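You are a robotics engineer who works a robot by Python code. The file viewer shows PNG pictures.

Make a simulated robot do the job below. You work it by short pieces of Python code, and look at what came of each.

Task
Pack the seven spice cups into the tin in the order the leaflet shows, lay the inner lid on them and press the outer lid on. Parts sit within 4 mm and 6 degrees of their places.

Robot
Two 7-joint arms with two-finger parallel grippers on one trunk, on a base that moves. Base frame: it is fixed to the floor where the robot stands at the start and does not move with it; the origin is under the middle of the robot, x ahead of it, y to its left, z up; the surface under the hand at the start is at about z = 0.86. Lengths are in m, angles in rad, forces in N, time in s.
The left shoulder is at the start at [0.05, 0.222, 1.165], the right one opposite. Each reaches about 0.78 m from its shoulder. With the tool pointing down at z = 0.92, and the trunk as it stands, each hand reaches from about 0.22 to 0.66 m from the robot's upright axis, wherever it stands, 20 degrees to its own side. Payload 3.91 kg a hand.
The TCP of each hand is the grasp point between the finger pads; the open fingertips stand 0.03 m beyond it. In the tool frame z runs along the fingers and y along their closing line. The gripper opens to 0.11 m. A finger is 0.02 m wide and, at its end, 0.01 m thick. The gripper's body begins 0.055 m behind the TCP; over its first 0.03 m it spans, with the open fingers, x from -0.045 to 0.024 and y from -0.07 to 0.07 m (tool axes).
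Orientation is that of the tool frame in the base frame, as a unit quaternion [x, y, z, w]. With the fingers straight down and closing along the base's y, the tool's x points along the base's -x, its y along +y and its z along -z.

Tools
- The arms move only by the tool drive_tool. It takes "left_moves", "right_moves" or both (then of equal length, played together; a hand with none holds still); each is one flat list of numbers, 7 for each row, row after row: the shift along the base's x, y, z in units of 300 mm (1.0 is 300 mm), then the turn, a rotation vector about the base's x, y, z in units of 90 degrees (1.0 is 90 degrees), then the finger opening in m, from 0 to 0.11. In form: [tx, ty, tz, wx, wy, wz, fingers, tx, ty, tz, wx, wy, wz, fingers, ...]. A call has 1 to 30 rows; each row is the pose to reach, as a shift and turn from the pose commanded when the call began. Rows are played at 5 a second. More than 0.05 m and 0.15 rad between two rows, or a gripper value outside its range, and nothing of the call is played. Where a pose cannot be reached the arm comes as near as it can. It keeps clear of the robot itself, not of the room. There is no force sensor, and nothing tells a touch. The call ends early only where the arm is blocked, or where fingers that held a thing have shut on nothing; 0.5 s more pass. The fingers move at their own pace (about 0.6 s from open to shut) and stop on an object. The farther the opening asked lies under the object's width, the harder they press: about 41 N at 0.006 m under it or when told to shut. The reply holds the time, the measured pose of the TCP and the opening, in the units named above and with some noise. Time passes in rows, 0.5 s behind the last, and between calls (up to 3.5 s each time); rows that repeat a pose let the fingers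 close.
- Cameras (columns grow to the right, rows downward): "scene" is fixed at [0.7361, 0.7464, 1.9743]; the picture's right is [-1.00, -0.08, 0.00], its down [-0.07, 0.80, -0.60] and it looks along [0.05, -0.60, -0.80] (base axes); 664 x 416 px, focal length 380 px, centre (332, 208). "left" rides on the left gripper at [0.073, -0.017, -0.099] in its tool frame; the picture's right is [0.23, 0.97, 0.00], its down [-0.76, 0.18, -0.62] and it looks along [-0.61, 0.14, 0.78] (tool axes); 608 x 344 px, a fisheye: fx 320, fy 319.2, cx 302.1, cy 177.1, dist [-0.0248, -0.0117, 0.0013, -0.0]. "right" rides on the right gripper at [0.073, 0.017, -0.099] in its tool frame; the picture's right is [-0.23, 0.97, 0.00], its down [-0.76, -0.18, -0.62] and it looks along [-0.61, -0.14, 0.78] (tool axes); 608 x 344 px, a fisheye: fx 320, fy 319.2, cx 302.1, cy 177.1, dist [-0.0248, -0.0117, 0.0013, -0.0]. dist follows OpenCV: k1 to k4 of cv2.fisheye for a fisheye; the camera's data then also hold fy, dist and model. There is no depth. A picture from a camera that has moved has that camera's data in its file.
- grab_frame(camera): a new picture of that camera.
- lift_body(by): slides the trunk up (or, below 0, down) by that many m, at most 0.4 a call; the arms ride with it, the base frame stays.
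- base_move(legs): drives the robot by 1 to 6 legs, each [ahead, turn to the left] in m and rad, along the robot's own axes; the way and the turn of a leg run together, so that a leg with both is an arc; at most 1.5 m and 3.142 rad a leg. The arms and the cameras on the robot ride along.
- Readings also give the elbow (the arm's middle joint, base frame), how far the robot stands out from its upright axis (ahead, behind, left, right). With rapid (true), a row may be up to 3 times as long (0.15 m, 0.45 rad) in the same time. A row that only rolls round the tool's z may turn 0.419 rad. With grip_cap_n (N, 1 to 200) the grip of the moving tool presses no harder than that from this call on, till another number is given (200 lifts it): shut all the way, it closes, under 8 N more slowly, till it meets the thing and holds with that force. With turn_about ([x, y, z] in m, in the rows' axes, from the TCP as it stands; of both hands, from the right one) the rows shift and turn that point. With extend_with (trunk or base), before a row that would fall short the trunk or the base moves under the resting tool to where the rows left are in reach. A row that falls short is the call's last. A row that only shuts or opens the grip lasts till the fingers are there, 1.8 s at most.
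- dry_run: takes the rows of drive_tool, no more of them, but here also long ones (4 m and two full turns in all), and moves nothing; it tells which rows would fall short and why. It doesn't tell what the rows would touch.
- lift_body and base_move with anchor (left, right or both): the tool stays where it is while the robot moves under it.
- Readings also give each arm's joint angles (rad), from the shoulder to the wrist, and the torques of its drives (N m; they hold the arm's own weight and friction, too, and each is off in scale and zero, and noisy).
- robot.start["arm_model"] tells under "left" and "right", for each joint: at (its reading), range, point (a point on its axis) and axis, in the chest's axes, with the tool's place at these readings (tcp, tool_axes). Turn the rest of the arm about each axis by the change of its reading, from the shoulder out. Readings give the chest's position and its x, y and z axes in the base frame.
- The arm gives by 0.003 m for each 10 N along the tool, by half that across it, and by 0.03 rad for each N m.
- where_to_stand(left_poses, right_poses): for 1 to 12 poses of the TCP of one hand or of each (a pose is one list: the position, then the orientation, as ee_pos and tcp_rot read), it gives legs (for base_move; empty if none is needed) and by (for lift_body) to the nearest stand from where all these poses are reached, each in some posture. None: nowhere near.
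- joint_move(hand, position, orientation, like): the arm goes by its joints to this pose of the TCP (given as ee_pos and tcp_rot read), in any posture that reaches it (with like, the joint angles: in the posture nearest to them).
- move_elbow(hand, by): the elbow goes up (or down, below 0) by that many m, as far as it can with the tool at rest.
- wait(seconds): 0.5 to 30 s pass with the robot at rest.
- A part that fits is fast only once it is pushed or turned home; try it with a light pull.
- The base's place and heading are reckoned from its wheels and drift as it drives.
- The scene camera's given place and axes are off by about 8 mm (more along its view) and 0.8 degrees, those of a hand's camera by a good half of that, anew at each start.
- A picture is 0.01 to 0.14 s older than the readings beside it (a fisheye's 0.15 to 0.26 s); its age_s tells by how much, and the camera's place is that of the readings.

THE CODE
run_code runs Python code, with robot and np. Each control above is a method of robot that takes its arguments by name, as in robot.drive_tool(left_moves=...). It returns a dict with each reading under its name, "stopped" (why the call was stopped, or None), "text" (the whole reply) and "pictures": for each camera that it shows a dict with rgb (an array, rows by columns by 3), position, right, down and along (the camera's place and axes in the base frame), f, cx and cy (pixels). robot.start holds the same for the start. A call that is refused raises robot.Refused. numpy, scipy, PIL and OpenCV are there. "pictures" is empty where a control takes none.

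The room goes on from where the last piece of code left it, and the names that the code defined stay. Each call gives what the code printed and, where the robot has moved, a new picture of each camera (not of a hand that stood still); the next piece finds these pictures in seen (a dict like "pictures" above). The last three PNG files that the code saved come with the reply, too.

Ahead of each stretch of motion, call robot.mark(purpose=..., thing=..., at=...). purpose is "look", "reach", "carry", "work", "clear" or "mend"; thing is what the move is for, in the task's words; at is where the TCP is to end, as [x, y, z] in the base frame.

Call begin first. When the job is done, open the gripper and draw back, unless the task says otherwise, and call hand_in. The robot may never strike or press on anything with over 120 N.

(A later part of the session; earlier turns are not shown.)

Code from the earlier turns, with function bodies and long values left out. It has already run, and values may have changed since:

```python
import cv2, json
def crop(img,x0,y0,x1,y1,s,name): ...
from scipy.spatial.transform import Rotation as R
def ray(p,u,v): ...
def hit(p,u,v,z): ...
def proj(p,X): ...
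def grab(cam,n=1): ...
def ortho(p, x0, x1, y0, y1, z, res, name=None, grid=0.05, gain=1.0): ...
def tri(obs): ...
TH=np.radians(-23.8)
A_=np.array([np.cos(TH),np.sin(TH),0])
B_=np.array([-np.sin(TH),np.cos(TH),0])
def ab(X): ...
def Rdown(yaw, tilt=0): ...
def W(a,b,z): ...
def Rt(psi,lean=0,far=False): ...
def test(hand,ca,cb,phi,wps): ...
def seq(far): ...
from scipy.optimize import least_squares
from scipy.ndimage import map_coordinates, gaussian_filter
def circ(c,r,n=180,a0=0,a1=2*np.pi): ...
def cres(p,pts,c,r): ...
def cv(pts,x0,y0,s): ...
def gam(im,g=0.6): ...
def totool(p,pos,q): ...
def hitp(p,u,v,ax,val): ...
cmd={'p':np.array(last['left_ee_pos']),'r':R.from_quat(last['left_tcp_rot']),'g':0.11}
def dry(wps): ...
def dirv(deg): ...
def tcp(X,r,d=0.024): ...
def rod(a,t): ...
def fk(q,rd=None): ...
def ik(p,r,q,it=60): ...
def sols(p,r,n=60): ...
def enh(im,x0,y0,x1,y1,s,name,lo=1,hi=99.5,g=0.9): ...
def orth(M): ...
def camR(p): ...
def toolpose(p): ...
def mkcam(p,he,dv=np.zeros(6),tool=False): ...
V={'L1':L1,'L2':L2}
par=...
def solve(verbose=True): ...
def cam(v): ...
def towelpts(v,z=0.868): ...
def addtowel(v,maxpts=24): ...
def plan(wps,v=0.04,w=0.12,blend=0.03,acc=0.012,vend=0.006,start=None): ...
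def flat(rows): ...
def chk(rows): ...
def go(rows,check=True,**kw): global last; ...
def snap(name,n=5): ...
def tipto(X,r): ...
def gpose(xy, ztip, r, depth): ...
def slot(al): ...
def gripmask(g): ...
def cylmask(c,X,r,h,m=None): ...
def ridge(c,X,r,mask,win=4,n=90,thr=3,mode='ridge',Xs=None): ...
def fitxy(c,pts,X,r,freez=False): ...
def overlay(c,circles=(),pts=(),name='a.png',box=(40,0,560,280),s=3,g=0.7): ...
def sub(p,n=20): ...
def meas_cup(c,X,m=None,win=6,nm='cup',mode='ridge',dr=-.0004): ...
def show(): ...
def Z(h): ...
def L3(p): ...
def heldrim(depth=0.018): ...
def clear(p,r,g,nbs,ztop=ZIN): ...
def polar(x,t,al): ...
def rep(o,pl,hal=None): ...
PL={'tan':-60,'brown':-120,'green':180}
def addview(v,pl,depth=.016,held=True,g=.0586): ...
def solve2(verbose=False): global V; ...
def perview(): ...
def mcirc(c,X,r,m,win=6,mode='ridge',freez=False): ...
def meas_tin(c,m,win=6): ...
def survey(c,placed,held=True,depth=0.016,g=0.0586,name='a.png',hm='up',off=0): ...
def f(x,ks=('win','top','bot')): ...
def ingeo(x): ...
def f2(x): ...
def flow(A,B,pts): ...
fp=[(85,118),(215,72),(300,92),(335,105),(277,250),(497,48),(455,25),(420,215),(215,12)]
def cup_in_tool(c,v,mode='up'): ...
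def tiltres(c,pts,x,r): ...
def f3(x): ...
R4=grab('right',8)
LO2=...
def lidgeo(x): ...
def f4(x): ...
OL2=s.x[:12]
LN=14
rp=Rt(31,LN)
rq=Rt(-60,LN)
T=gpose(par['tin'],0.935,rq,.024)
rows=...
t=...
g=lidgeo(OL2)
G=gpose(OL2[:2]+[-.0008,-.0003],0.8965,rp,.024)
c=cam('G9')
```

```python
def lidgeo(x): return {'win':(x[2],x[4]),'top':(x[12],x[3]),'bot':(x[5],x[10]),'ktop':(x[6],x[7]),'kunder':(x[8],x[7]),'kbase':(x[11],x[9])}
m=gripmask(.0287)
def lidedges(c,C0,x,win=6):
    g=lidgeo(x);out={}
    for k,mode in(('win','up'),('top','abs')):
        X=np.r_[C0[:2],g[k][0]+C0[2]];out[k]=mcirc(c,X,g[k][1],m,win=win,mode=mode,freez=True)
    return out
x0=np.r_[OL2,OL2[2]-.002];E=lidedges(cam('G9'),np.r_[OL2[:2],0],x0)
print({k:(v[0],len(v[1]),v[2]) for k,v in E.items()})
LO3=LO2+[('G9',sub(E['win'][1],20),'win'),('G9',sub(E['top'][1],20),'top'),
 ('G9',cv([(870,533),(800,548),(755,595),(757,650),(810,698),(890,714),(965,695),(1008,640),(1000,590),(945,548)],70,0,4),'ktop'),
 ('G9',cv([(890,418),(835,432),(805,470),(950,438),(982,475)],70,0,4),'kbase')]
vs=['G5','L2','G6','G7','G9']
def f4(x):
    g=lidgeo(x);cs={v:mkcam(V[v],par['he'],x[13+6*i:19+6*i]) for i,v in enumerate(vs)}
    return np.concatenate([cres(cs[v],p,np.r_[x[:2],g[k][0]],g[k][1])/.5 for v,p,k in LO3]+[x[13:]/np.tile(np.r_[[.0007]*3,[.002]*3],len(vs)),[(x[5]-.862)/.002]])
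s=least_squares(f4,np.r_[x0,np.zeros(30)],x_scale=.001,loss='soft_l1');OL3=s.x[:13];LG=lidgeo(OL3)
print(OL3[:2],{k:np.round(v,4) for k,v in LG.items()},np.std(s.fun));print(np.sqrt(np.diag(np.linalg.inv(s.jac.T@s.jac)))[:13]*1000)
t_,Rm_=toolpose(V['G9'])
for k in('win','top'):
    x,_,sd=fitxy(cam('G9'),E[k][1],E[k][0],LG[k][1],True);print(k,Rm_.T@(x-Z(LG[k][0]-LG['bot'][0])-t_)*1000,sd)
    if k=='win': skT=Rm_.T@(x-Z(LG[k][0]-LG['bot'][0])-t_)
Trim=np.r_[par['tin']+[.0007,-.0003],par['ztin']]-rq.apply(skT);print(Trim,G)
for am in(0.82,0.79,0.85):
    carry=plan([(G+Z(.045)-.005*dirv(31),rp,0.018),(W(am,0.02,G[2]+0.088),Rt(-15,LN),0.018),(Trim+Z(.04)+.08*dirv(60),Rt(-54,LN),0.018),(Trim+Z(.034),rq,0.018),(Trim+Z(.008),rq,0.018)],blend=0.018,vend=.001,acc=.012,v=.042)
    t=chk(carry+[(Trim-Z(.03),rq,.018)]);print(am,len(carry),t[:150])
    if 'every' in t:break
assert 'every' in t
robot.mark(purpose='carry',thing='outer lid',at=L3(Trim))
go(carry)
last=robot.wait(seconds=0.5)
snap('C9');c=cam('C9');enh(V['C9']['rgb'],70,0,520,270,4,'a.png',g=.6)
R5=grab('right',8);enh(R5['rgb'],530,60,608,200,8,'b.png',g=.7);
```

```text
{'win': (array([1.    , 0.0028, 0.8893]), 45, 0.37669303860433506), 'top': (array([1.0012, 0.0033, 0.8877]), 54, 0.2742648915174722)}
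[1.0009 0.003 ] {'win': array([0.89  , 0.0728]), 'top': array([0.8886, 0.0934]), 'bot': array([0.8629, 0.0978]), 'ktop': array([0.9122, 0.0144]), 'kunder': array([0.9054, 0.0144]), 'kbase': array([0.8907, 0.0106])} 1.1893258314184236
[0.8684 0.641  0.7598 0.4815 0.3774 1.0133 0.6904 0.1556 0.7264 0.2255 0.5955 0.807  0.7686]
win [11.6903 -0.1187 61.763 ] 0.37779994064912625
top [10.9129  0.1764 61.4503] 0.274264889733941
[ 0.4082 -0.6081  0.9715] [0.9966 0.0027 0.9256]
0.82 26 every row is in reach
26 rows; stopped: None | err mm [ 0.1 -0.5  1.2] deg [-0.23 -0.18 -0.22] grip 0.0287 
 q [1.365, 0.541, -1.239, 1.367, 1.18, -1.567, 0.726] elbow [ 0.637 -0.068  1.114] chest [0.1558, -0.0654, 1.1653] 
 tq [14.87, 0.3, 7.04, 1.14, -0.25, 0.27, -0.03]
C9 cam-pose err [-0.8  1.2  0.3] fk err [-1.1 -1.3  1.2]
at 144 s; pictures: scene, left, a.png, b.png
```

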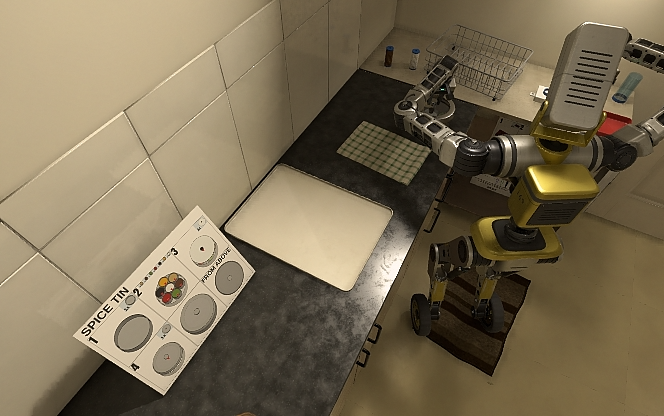

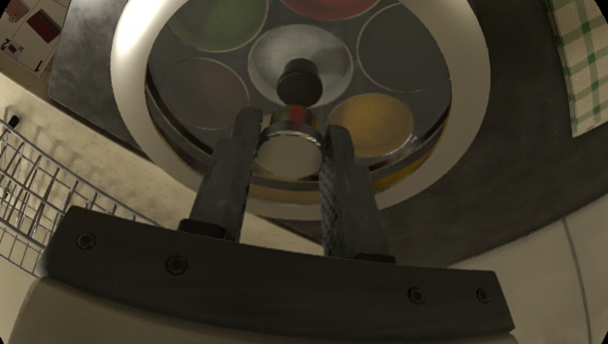

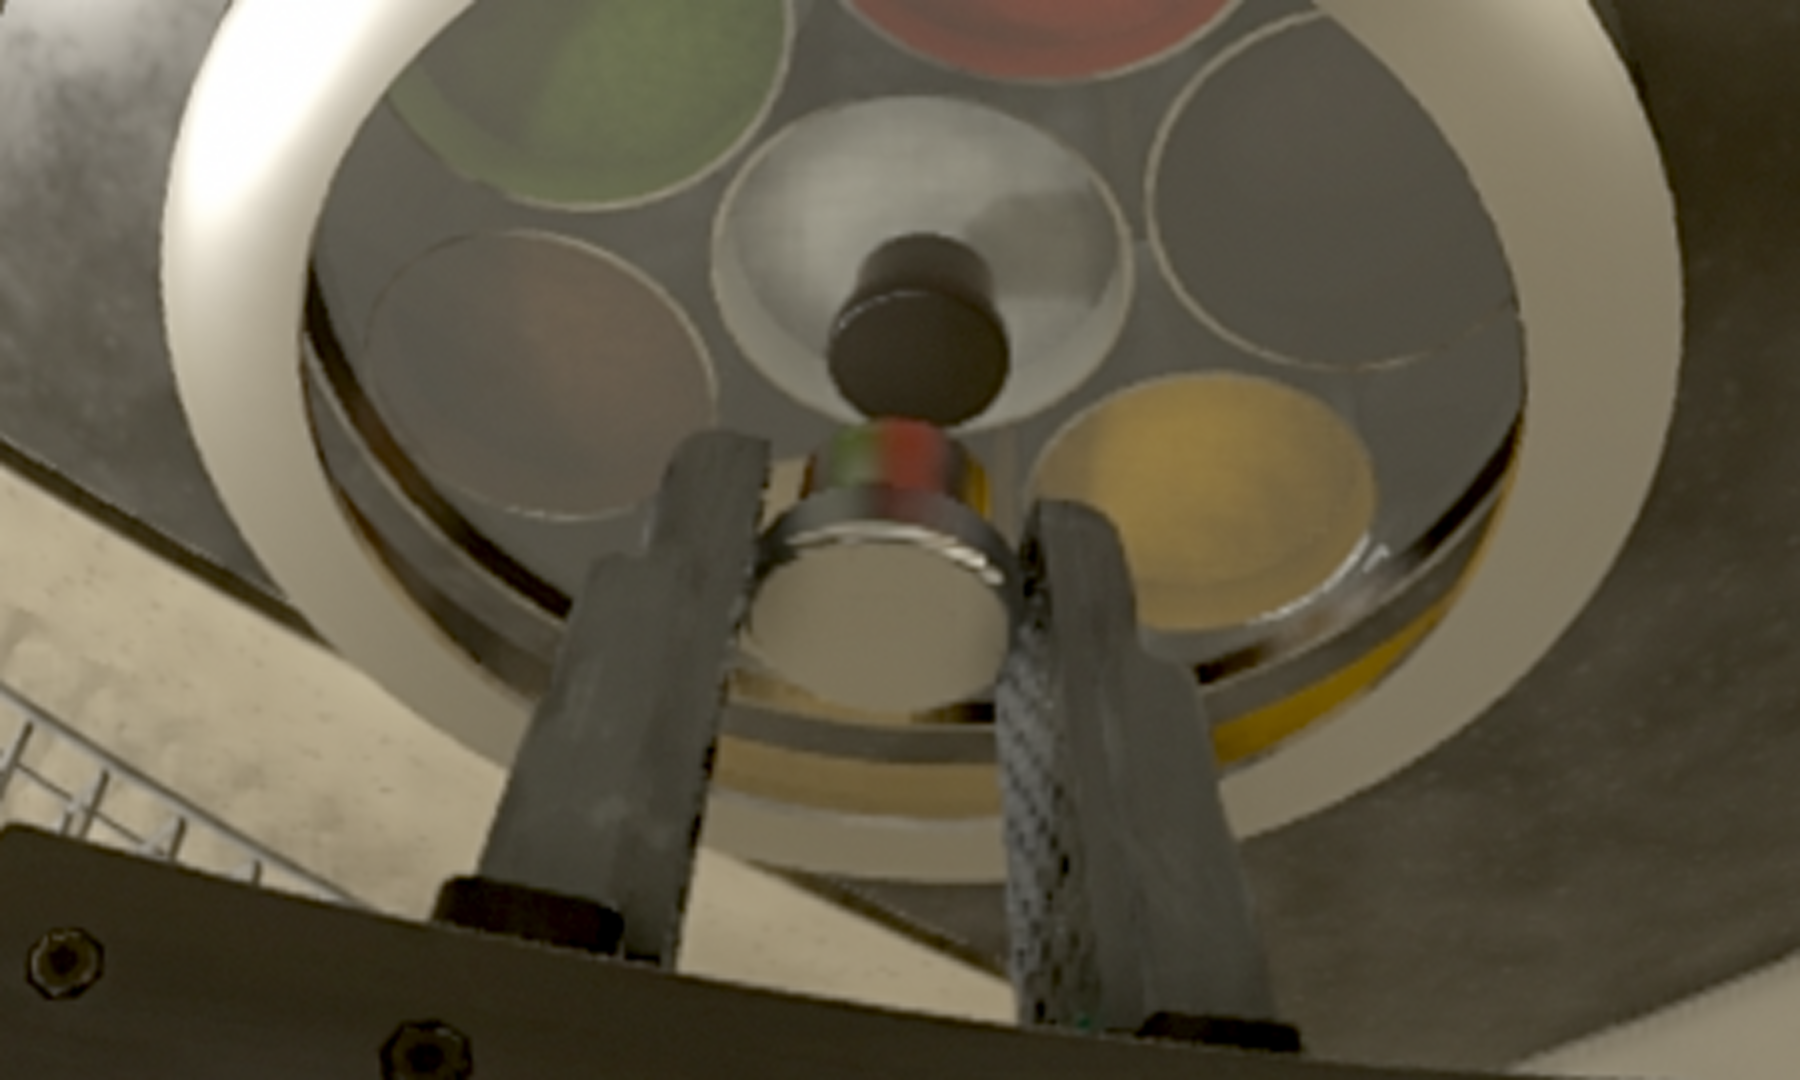

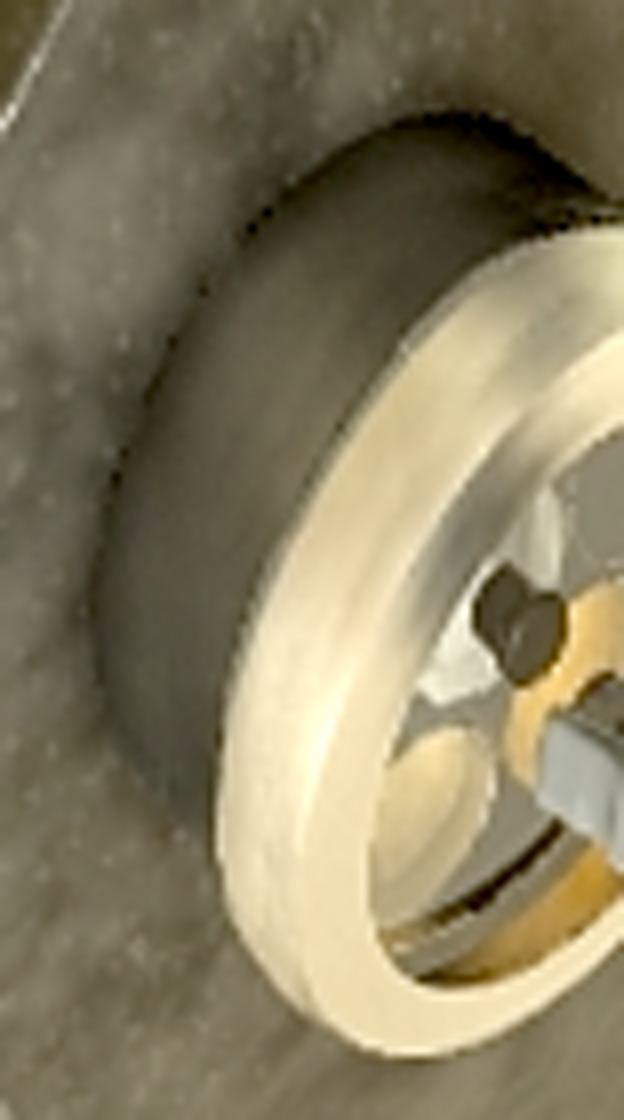

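```python
RELP={'tan':(63.9,.2),'brown':(64.0,-.1),'green':(62.4,-.6),'red':(63.3,.5),'black':(62.3,.6),'yellow':(62.3,.1)}
REL={k:(v[0]*dirv(PL[k])+v[1]*dirv(PL[k]+90))[:2]/1000 for k,v in RELP.items()};REL['white']=(-.9*A_+.8*B_)[:2]/1000
def tin_through(v,name='a.png'):
    c=cam(v);t_,Rm_=toolpose(V[v]);sk=t_+Rm_@skT
    mm=gripmask(.0287);w=np.ones_like(mm);cv2.fillPoly(w,[proj(c,circ(sk+Z(LG['win'][0]-LG['bot'][0]),LG['win'][1]-.003)).round().astype(np.int32)],0);mm|=w
    cylmask(c,sk+Z(.05),.017,.024,mm);cylmask(c,np.r_[par['tin'],.924],.014,.02,mm)
    X0=np.r_[par['tin'],par['ztin']];dzc=par['zin'][0]-par['ztin'][0]
    for win in(5,2):
        obs=[(np.r_[REL[k],dzc],.0291) for k in REL]+[(np.zeros(3),.0949)]
        obs=[(d,r_,ridge(c,X0+d,r_,mm,win=win,thr=1.0,n=90 if r_<.05 else 200)) for d,r_ in obs];obs=[x for x in obs if len(x[2])>3]
        s=least_squares(lambda x:np.concatenate([cres(c,p,x+d,r_) for d,r_,p in obs]),X0,loss='cauchy',f_scale=.7,x_scale=.001);X0=s.x
    print('tin d',np.round((X0-np.r_[par['tin'],par['ztin']])*1000,1),len(s.fun),np.median(np.abs(s.fun)))
    print('skirt (grip)',polar(sk,X0,0),round((sk[2]-X0[2])*1000,1))
    pts=[p for _,_,p in obs];mg=gripmask(.0287)
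    for k,mode in(('win','up'),('top','abs')):
        h=Z(LG[k][0]-LG['bot'][0]);x,p,sd=mcirc(c,sk+h,LG[k][1],mg,win=5,mode=mode,freez=True);pts.append(p)
        s2=least_squares(lambda y:tiltres(c,p,y,LG[k][1]),np.r_[x,0,0],x_scale=[.001]*3+[.01]*2,loss='cauchy')
        print(k,polar(x,X0,0),'skirt z',round((x[2]-h[2]-X0[2])*1000,1),len(p),round(sd,2),'tilt',np.round(np.degrees(s2.x[3:]),1))
    overlay(c,[],pts,name=name,box=(70,0,520,270),s=3,g=.6);return X0,sk
X0,sk=tin_through('C9')
# right camera, tied to the tin's rim and foot
zm=np.zeros((344,608),np.uint8)
rimR4=cv([(595,216),(530,235),(455,290),(405,345),(280,545),(238,650),(219,760),(228,870),(270,935),(340,958),(420,943),(500,897)],530,60,8)
footR=cv([(450,114),(380,128),(290,190),(205,295),(135,430),(97,550),(95,650)],530,60,8)
def rcam(x,base):
    q=dict(base);rr=R.from_rotvec(x[3:6]);q['position']=R4['position']+x[:3]
    for k in('right','down','along'): q[k]=rr.apply(R4[k])
    return q
Xt=np.r_[par['tin'],par['ztin']]
s=least_squares(lambda x:np.r_[cres(rcam(x,R4),rimR4,Xt,.0949)/.3,cres(rcam(x,R4),footR,np.r_[par['tin'],par['zc']],.0952)/.7,x/np.r_[[.004]*3,[.01]*3]],np.zeros(6),x_scale=.001);RC=s.x;print(RC,np.std(s.fun))
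skR=cv([(600,226),(520,245),(450,293),(385,368),(320,470),(262,590),(226,710),(216,820)],530,60,8)
topR=cv([(330,1030),(380,1053),(440,1056),(520,1025),(600,958)],530,60,8)
cr=rcam(RC,R5)
s=least_squares(lambda x:np.r_[cres(cr,skR,x[:3],x[3])/.3,cres(cr,topR,x[:3]+Z(LG['top'][0]-LG['bot'][0]),LG['top'][1])/.4,(x[3]-.0978)/.0006,(x[2]-Xt[2]-(sk[2]-X0[2]))/.0015],np.r_[Xt+Z(.008),.0978],x_scale=.001);print('right cam',polar(s.x,Xt,0),(s.x[2]-Xt[2])*1000,s.x[3],np.std(s.fun))
```

```text
tin d [0.6 0.3 0.4] 241 0.11699381632294661
skirt (grip) [-0.5  0. ] 7.9
win [-0.6  0.1] skirt z 9.7 42 0.4 tilt [0.3 0.1]
top [ 0.1 -0.4] skirt z 8.5 52 0.15 tilt [0.1 0.1]
[ 0.0029 -0.0033 -0.0099 -0.0011 -0.0013 -0.006 ] 0.8553388420791048
right cam [-9.9 -1.8] 11.15566325479833 0.09759166147112237 1.5904630959097281
at 144 s; pictures: a.png
```

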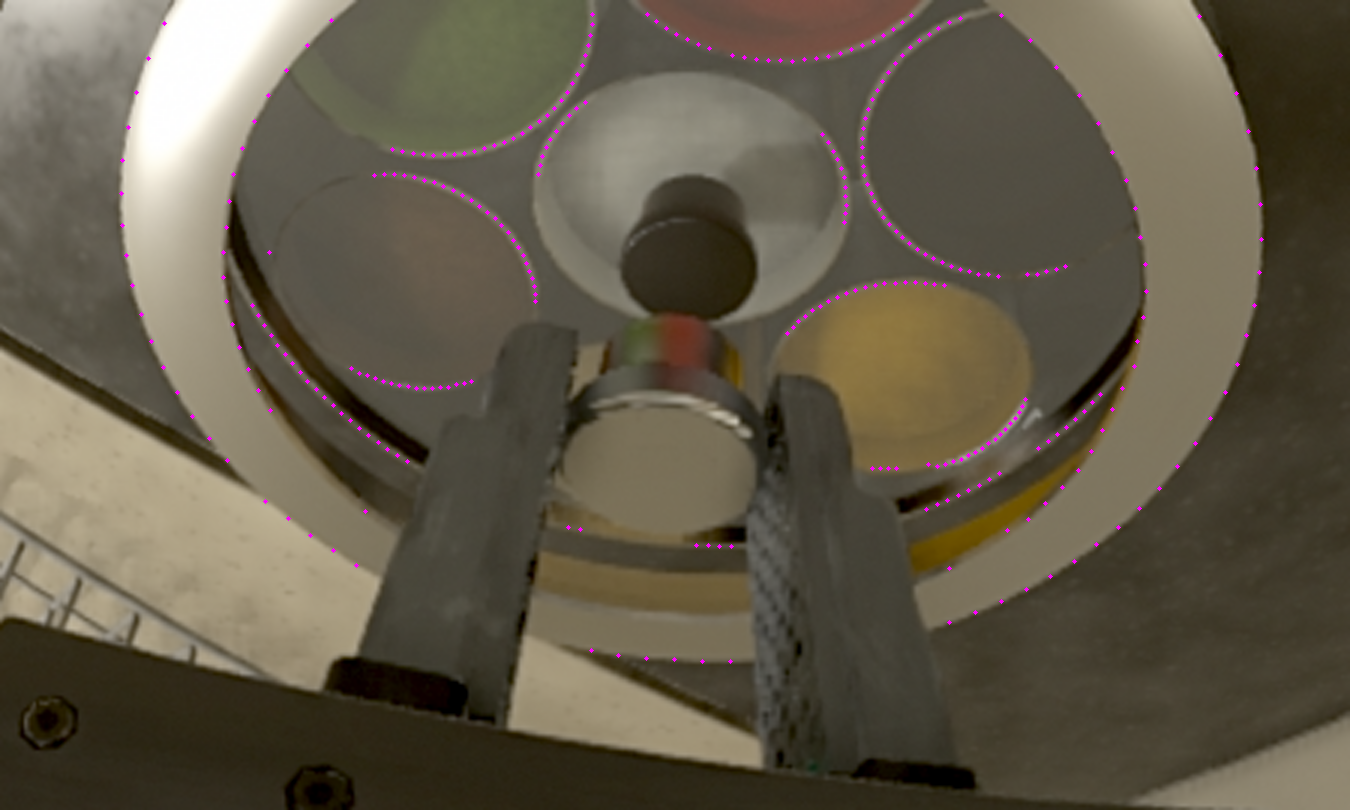

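```python
skw=Xt+(sk-X0)
overlay(cr,[circ(skw,.0978,120),circ(skw+Z(LG['top'][0]-LG['bot'][0]),LG['top'][1],120),circ(skw+Z(LG['win'][0]-LG['bot'][0]),LG['win'][1],90)],[],box=(545,78,608,198),s=10,g=1.1)
```

```text
at 144 s; pictures: a.png
```

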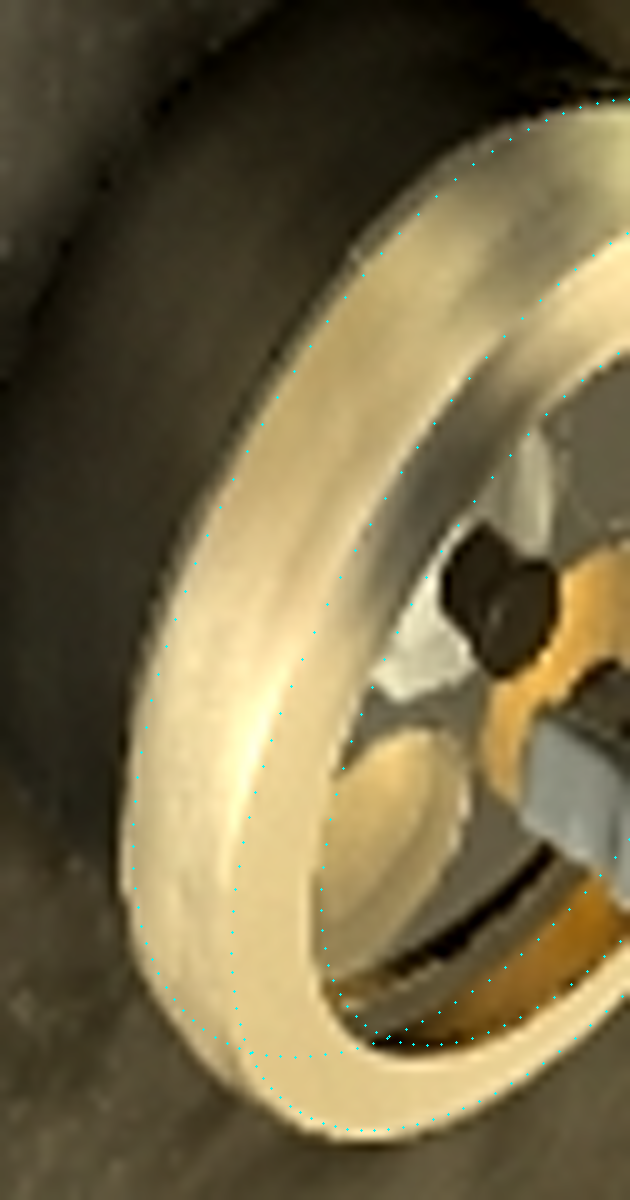

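```python
T4=cmd['p']+.0003*A_+.0005*B_-Z(.0085)   # skirt level with rim
robot.mark(purpose='carry',thing='outer lid',at=L3(T4-Z(.006)))
go([(T4+Z(h),rq,.018) for h in(.005,.002,-.001,-.004,-.006)])
snap('P9');X0,sk=tin_through('P9')
R6=grab('right',8);enh(R6['rgb'],530,60,608,200,8,'b.png',g=.7);
```

```text
5 rows; stopped: None | err mm [-1.  -0.2 -0.1] deg [-0.23 -0.01 -0.16] grip 0.0287 
 q [1.339, 0.546, -1.243, 1.368, 1.168, -1.543, 0.724] elbow [ 0.639 -0.069  1.108] chest [0.1556, -0.065, 1.1653] 
 tq [13.68, 1.73, 6.28, 1.51, -0.4, 0.22, 0.08]
P9 cam-pose err [-1.   0.   1.4] fk err [-0.6 -0.6  2.4]
tin d [ 0.1 -1.3  0. ] 197 0.1791730666755937
skirt (grip) [-0.3  0.8] -5.1
win [-0.8  1.3] skirt z -3.6 43 0.59 tilt [1.3 0.5]
top [-1.   1.6] skirt z -4.9 49 0.52 tilt [1.2 0.5]
at 145 s; pictures: scene, left, a.png, b.png
```

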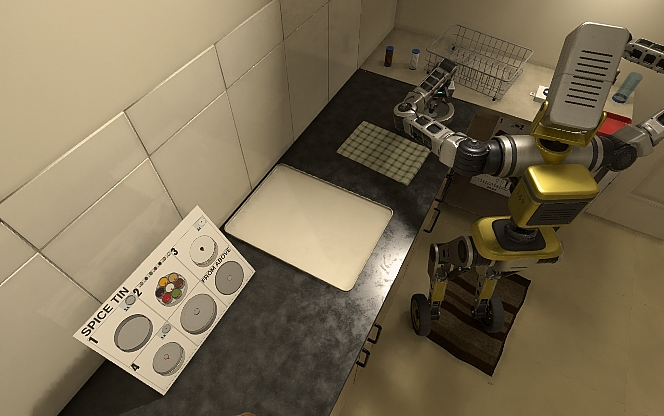

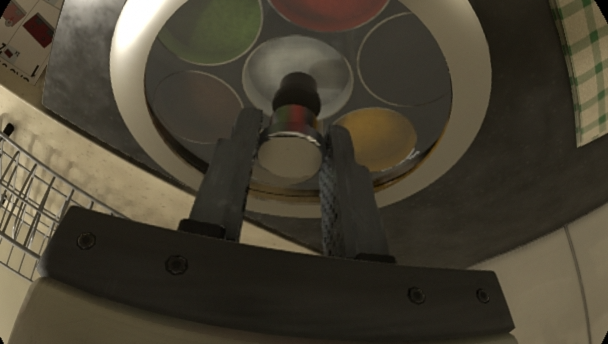

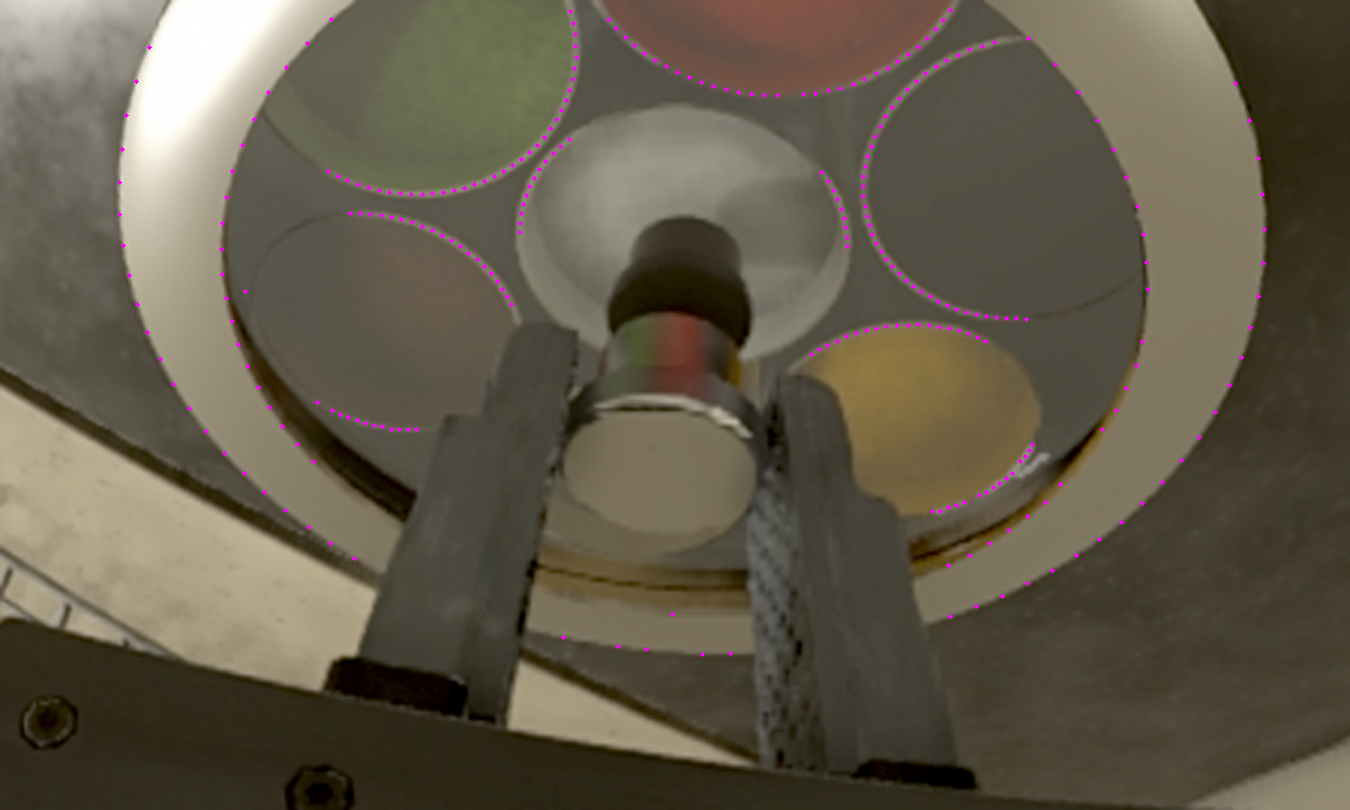

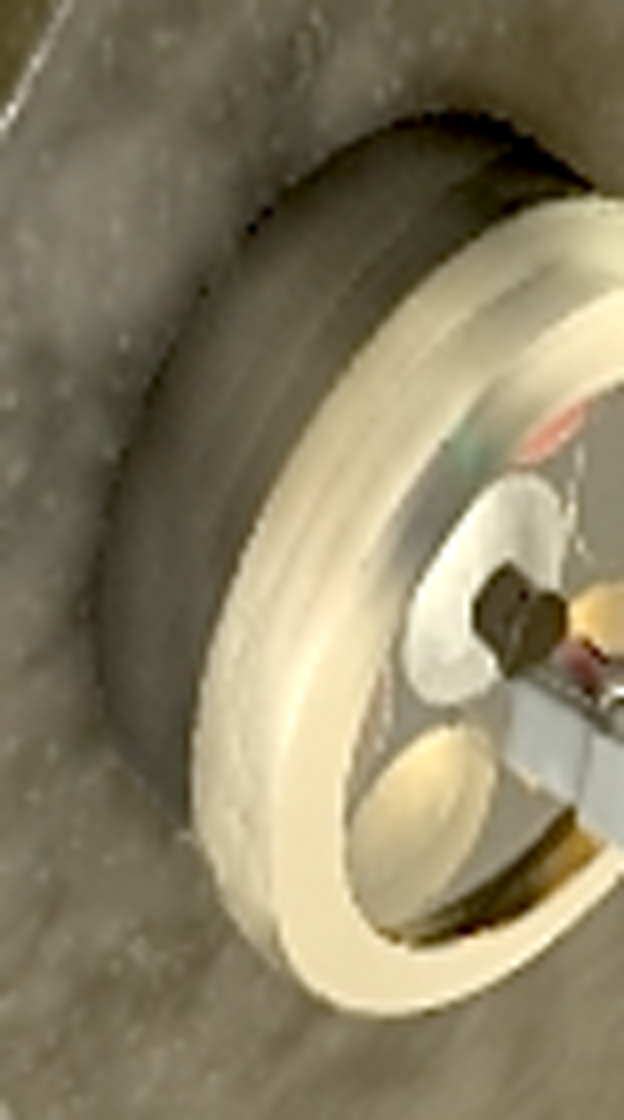

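```python
print(flow(R5,R6,[(586,74),(566,83),(542,130),(594,138)]),flow(R4,R6,[(586,74),(566,83),(542,130)]),flow(R4,R6,fp[:5]))
def rfit(Rimg,guess,name='b.png'):
    cr=rcam(RC,Rimg);hh=Z(LG['top'][0]-LG['bot'][0]);hw=Z(LG['win'][0]-LG['bot'][0])
    def arc(X,r_,a0,a1,mode):
        gray=gaussian_filter(np.asarray(cr['rgb'],float)[...,1]**2.2,0.4)
        Xs=circ(X,r_,40,TH+np.radians(a0),TH+np.radians(a1));uv=proj(cr,Xs);t=np.gradient(uv,axis=0);n=np.stack([t[:,1],-t[:,0]],1);n/=np.linalg.norm(n,axis=1,keepdims=True)
        if np.mean(np.sum(n*(uv-proj(cr,X)),1))<0:n=-n
        s=np.arange(-2.5,2.51,.05);out=[]
        for p,d in zip(uv,n):
            if p[0]>604: continue
            f=lambda o:map_coordinates(gray,[p[1]+(s+o)*d[1],p[0]+(s+o)*d[0]],order=3,prefilter=False,mode='nearest');sc=(f(-.7)-f(.7))*mode;i=sc.argmax()
            if 0<i<len(s)-1: out.append(p+s[i]*d)
        return np.array(out)
    a=arc(guess,.0978,110,262,1);b=arc(guess+hh,LG['top'][1],285,350,1);w=arc(guess+hw,LG['win'][1],265,345,-1)
    def f(x):
        n=R.from_rotvec([x[4],x[5],0])
        return np.r_[tiltres(cr,a,np.r_[x[:3],x[4:6]],x[3])/.2,tiltres(cr,b,np.r_[x[:3]+n.apply(hh),x[4:6]],LG['top'][1])/.25,tiltres(cr,w,np.r_[x[:3]+n.apply(hw),x[4:6]],LG['win'][1])/.4,(x[3]-.0978)/.0006,((x[:3]-Xt)@A_)/.001,(x[4:6]@B_[:2])/.01]
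    s=least_squares(f,np.r_[guess,.0978,0,0],x_scale=.001,loss='soft_l1');print('right cam',polar(s.x,Xt,0),'z',round((s.x[2]-Xt[2])*1000,1),s.x[3],'tilt',np.degrees(s.x[4:]),np.std(s.fun))
    overlay(cr,[circ(s.x[:3],s.x[3],100)],[a,b,w],box=(535,68,608,198),s=8,g=.8,name=name);return s.x
rfit(R6,Xt-Z(.005))
enh(V['P9']['rgb'],140,120,450,230,6,'a.png',g=.6);
```

```text
[[-0.1  -0.2 ]
 [ 0.1  -0.1 ]
 [-0.02 -0.16]
 [-0.01 -0.16]] [[ 0.13 -0.41]
 [ 0.07 -0.24]
 [-0.09 -0.26]] [[-0.07 -0.14]
 [ 0.02 -0.04]
 [ 0.07 -0.01]
 [ 0.03 -0.02]
 [-0.01 -0.01]]
right cam [-3.4 -0.5] z -2.6 0.09749785539666211 tilt [0.7712 0.137 ] 0.9824104665239846
at 145 s; pictures: b.png, a.png
```

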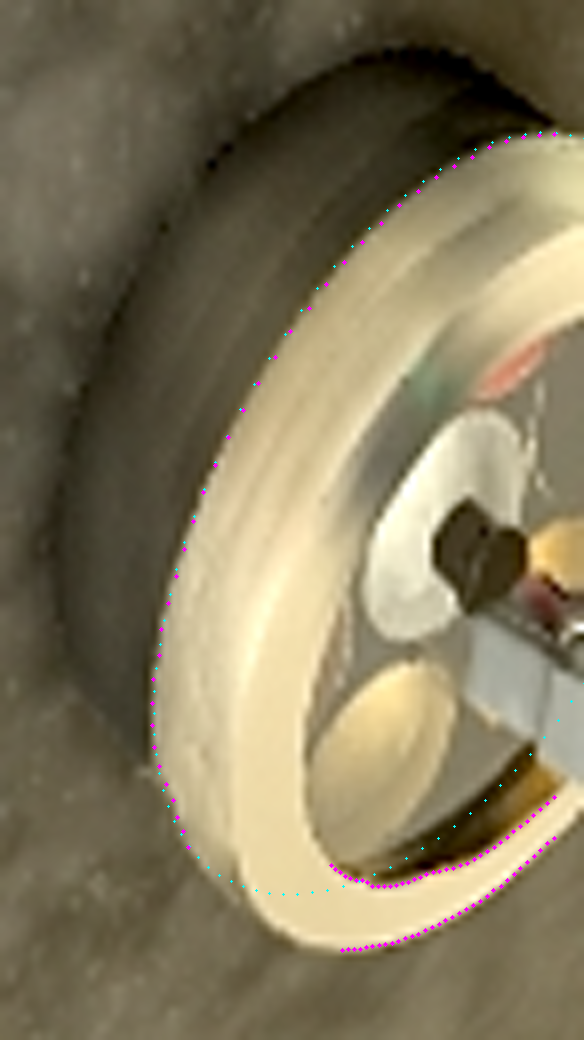

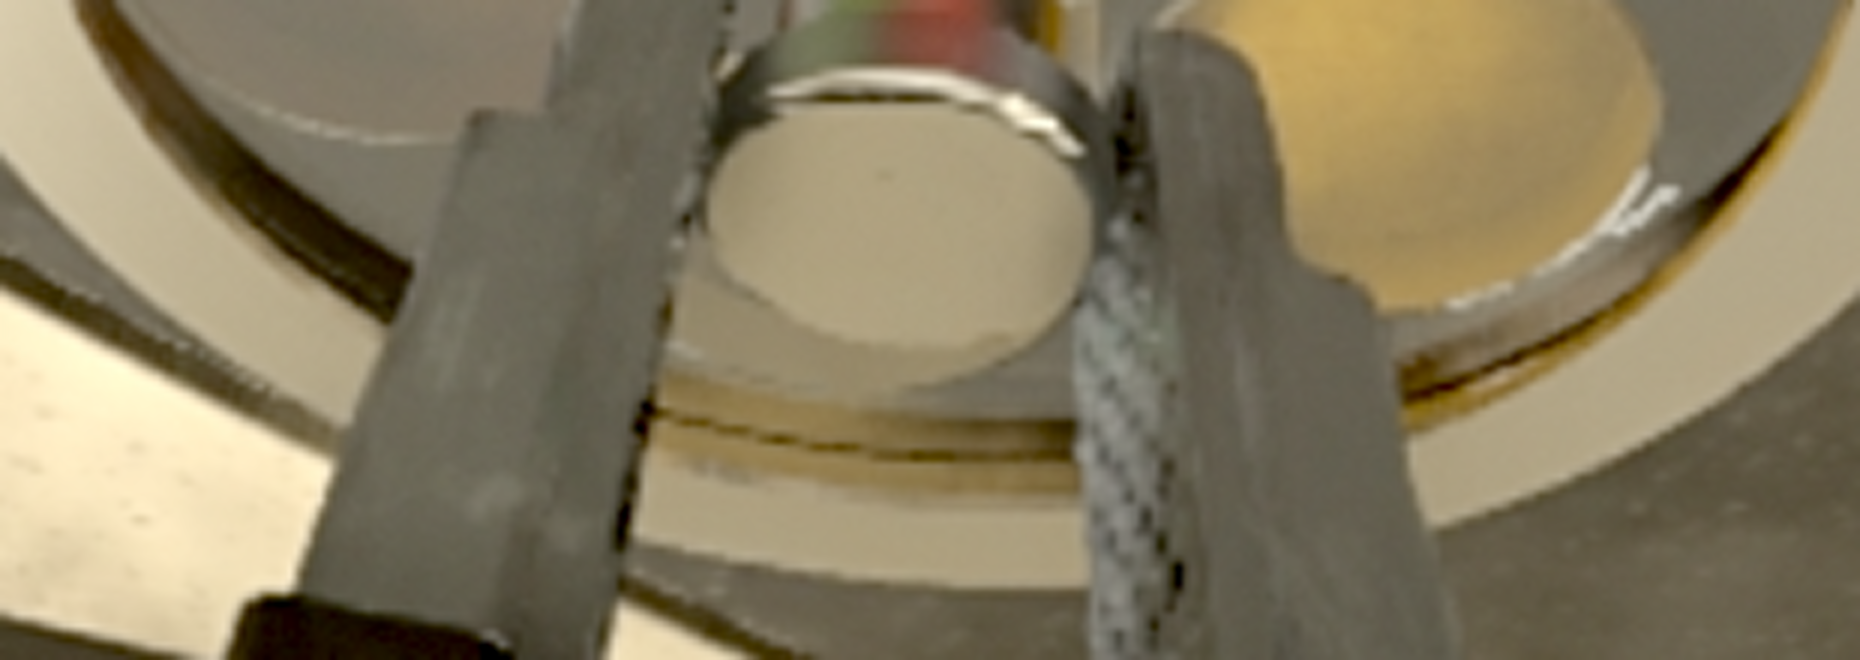

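```python
robot.mark(purpose='work',thing='outer lid',at=L3(T4-Z(.010)))
go([(T4+Z(h),rq,.018) for h in(-.009,-.012,-.015,-.017)])
snap('P9b');X0,sk=tin_through('P9b')
R7=grab('right',8);rfit(R7,Xt-Z(.007));print(flow(R6,R7,[(586,74),(566,83),(542,130)]))
```

```text
4 rows; stopped: None | err mm [-1.7  1.5 10.4] deg [-0.55 -0.19 -0.22] grip 0.0287 
 q [1.33, 0.546, -1.243, 1.37, 1.159, -1.534, 0.726] elbow [ 0.637 -0.067  1.108] chest [0.1539, -0.0624, 1.1644] 
 tq [7.69, 1.21, 2.17, -1.34, -0.41, 0.43, -0.01]
P9b cam-pose err [-1.9  1.1 10.4] fk err [-2.5  1.3  9.7]
tin d [-0.5 -1.  -0.3] 192 0.1004240253042234
skirt (grip) [-0.7  1.2] -6.7
win [-0.9  1.5] skirt z -4.7 48 0.22 tilt [0.2 0.3]
top [-0.4  0.9] skirt z -6.1 54 0.2 tilt [0.  0.3]
right cam [-3.  -1.4] z -6.2 0.09743340277744693 tilt [0.0584 0.0456] 1.2382736907493113
[[-0.77  0.54]
 [-1.21  1.66]
 [-0.22  0.92]]
at 146 s; pictures: scene, a.png, b.png
```

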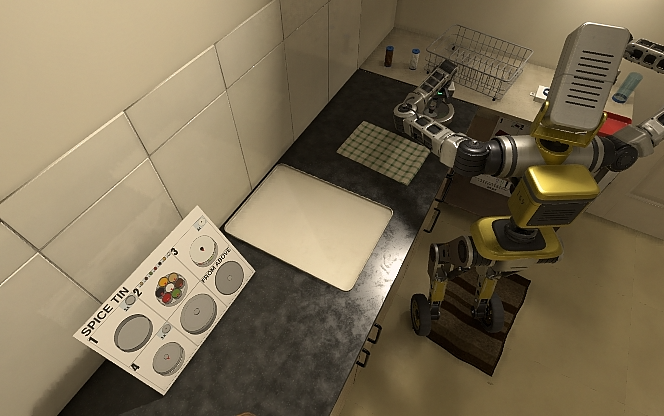

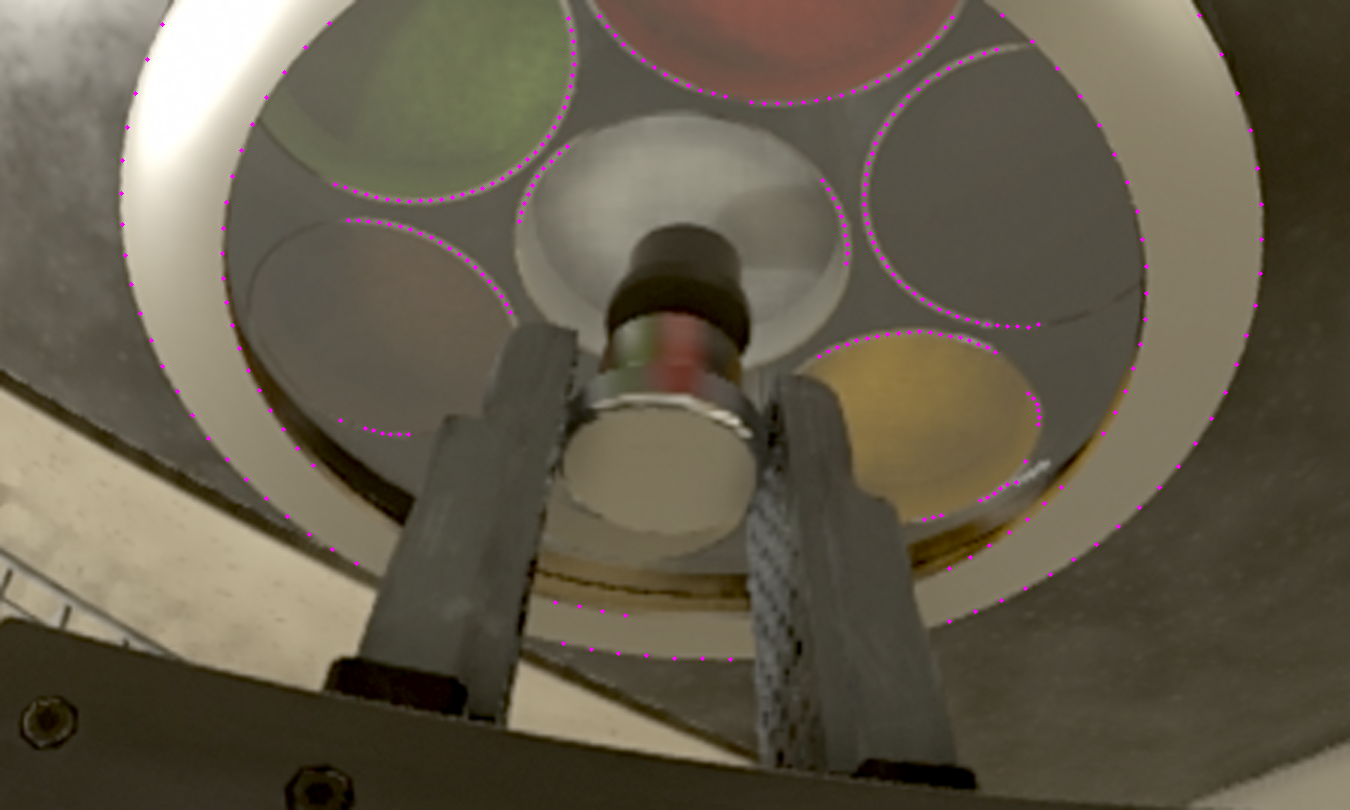

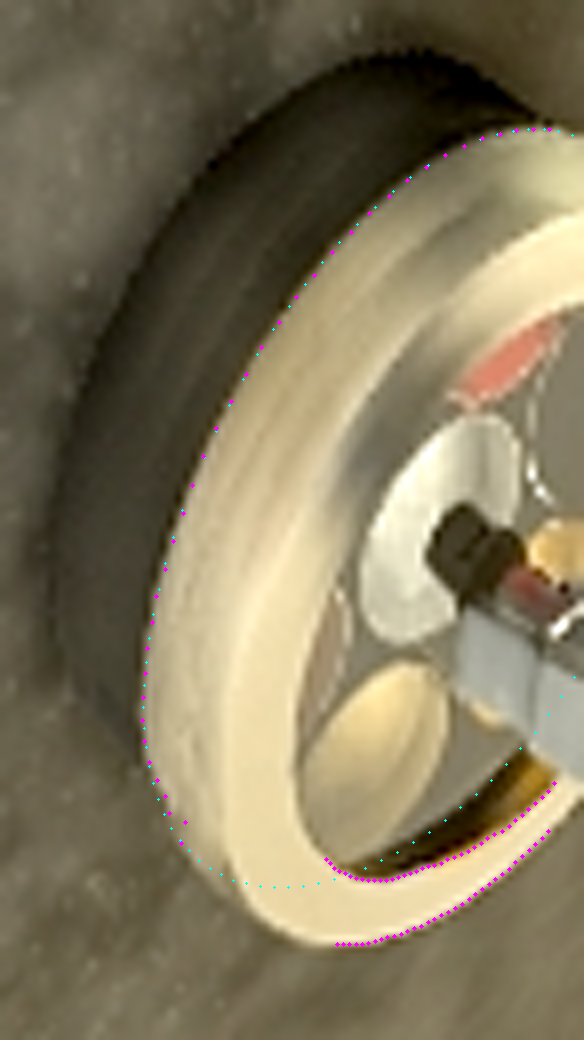

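```python
go([(T4+Z(h),rq,.018) for h in(-.021,-.025,-.028,-.031)])
snap('P9c');X0,sk=tin_through('P9c')
print(last['chest axes'],last['robot x, y, heading'])
```

```text
4 rows; stopped: None | err mm [-1.6  1.8 24.2] deg [-1.71  0.07 -0.26] grip 0.0287 
 q [1.321, 0.552, -1.237, 1.379, 1.147, -1.518, 0.728] elbow [ 0.636 -0.068  1.106] chest [0.1547, -0.0609, 1.165] 
 tq [-2.94, 0.02, -4.05, -1.92, 0.45, 0.52, 0.12]
P9c cam-pose err [-0.8  2.1 24.4] fk err [-1.2  0.9 24.5]
tin d [ 1.  -0.8  0.9] 197 0.09824672504971045
skirt (grip) [-1.   0.8] -7.8
win [-1.3  1.8] skirt z -5.7 49 0.19 tilt [0.1 0. ]
top [-0.7  1. ] skirt z -7.0 54 0.16 tilt [-0.1  0.1]
[[0.1399, -0.9902, 0.0046], [0.9902, 0.1399, 0.0007], [-0.0013, 0.0044, 1.0]] [0.1551, -0.064, -1.435]
at 147 s; pictures: scene, a.png
```

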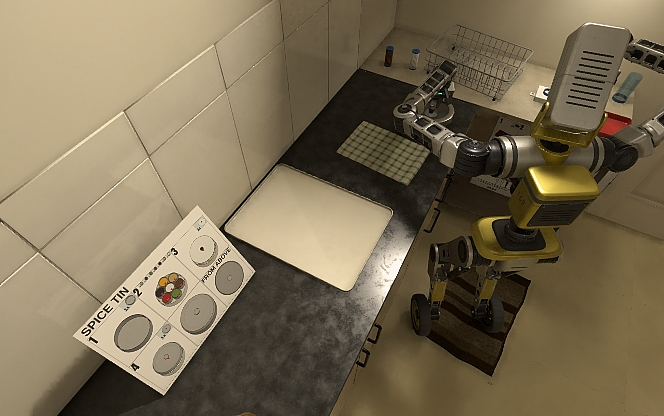

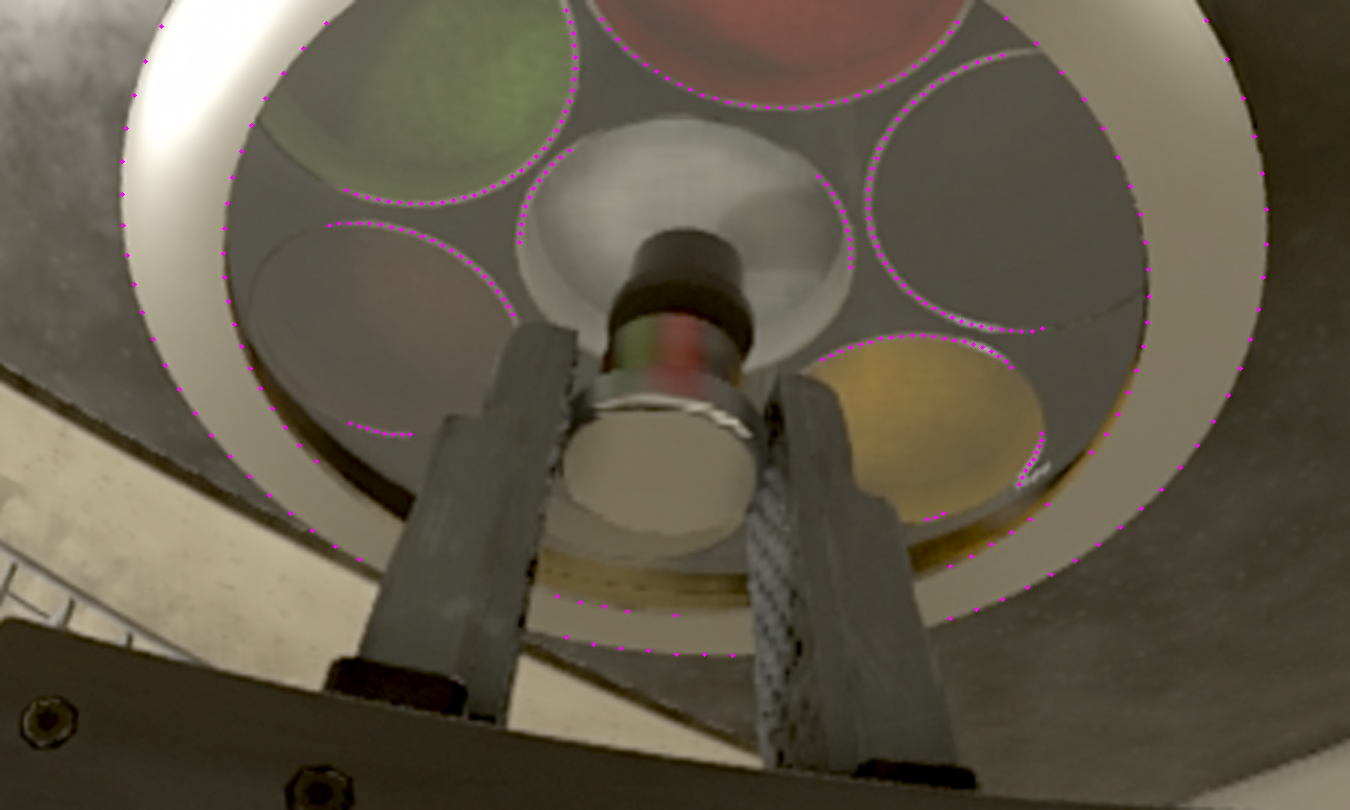

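```python
robot.mark(purpose='work',thing='outer lid',at=L3(T4-Z(.005)))
go([(T4+Z(h),rq,.018) for h in(-.024,-.016,-.010,-.006,-.003,-.001)])
last=robot.wait(seconds=0.5);print(last['left_joint torques'],np.array(last['left_ee_pos'])-T4)
snap('P9d');X0,sk=tin_through('P9d')
R8=grab('right',8);rfit(R8,Xt-Z(.007));print(flow(R6,R8,[(586,74),(566,83),(542,130)]),flow(R6,R8,fp[:4]))
```

```text
6 rows; stopped: None | err mm [0.6 1.  0.1] deg [-0.07  0.   -0.16] grip 0.0287 
 q [1.337, 0.548, -1.227, 1.372, 1.164, -1.557, 0.723] elbow [ 0.639 -0.067  1.11 ] chest [0.156, -0.0646, 1.1644] 
 tq [15.03, 0.58, 6.89, 1.61, -0.22, 0.21, 0.0]
[14.48, 0.55, 7.19, 1.57, -0.24, 0.24, 0.02] [ 0.0005  0.0012 -0.0011]
P9d cam-pose err [-1.2  0.6  0.3] fk err [ 0.9  1.2 -0.7]
tin d [ 0.  -1.7  0.8] 205 0.11034107979565623
skirt (grip) [-1.  2.] -2.0
win [-0.7  2.3] skirt z 0.2 48 0.39 tilt [ 0.5 -0.2]
top [0.  1.7] skirt z -1.1 52 0.17 tilt [ 0.2 -0.1]
right cam [-2.3 -0.2] z -1.0 0.09748540387750987 tilt [-0.2211 -0.1682] 0.8642028221835959
[[-0.15  0.38]
 [-0.19  0.41]
 [ 0.02 -0.08]] [[ 0.14 -0.07]
 [ 0.09 -0.07]
 [ 0.1  -0.02]
 [ 0.06 -0.03]]
at 149 s; pictures: scene, right, left, a.png, b.png
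```

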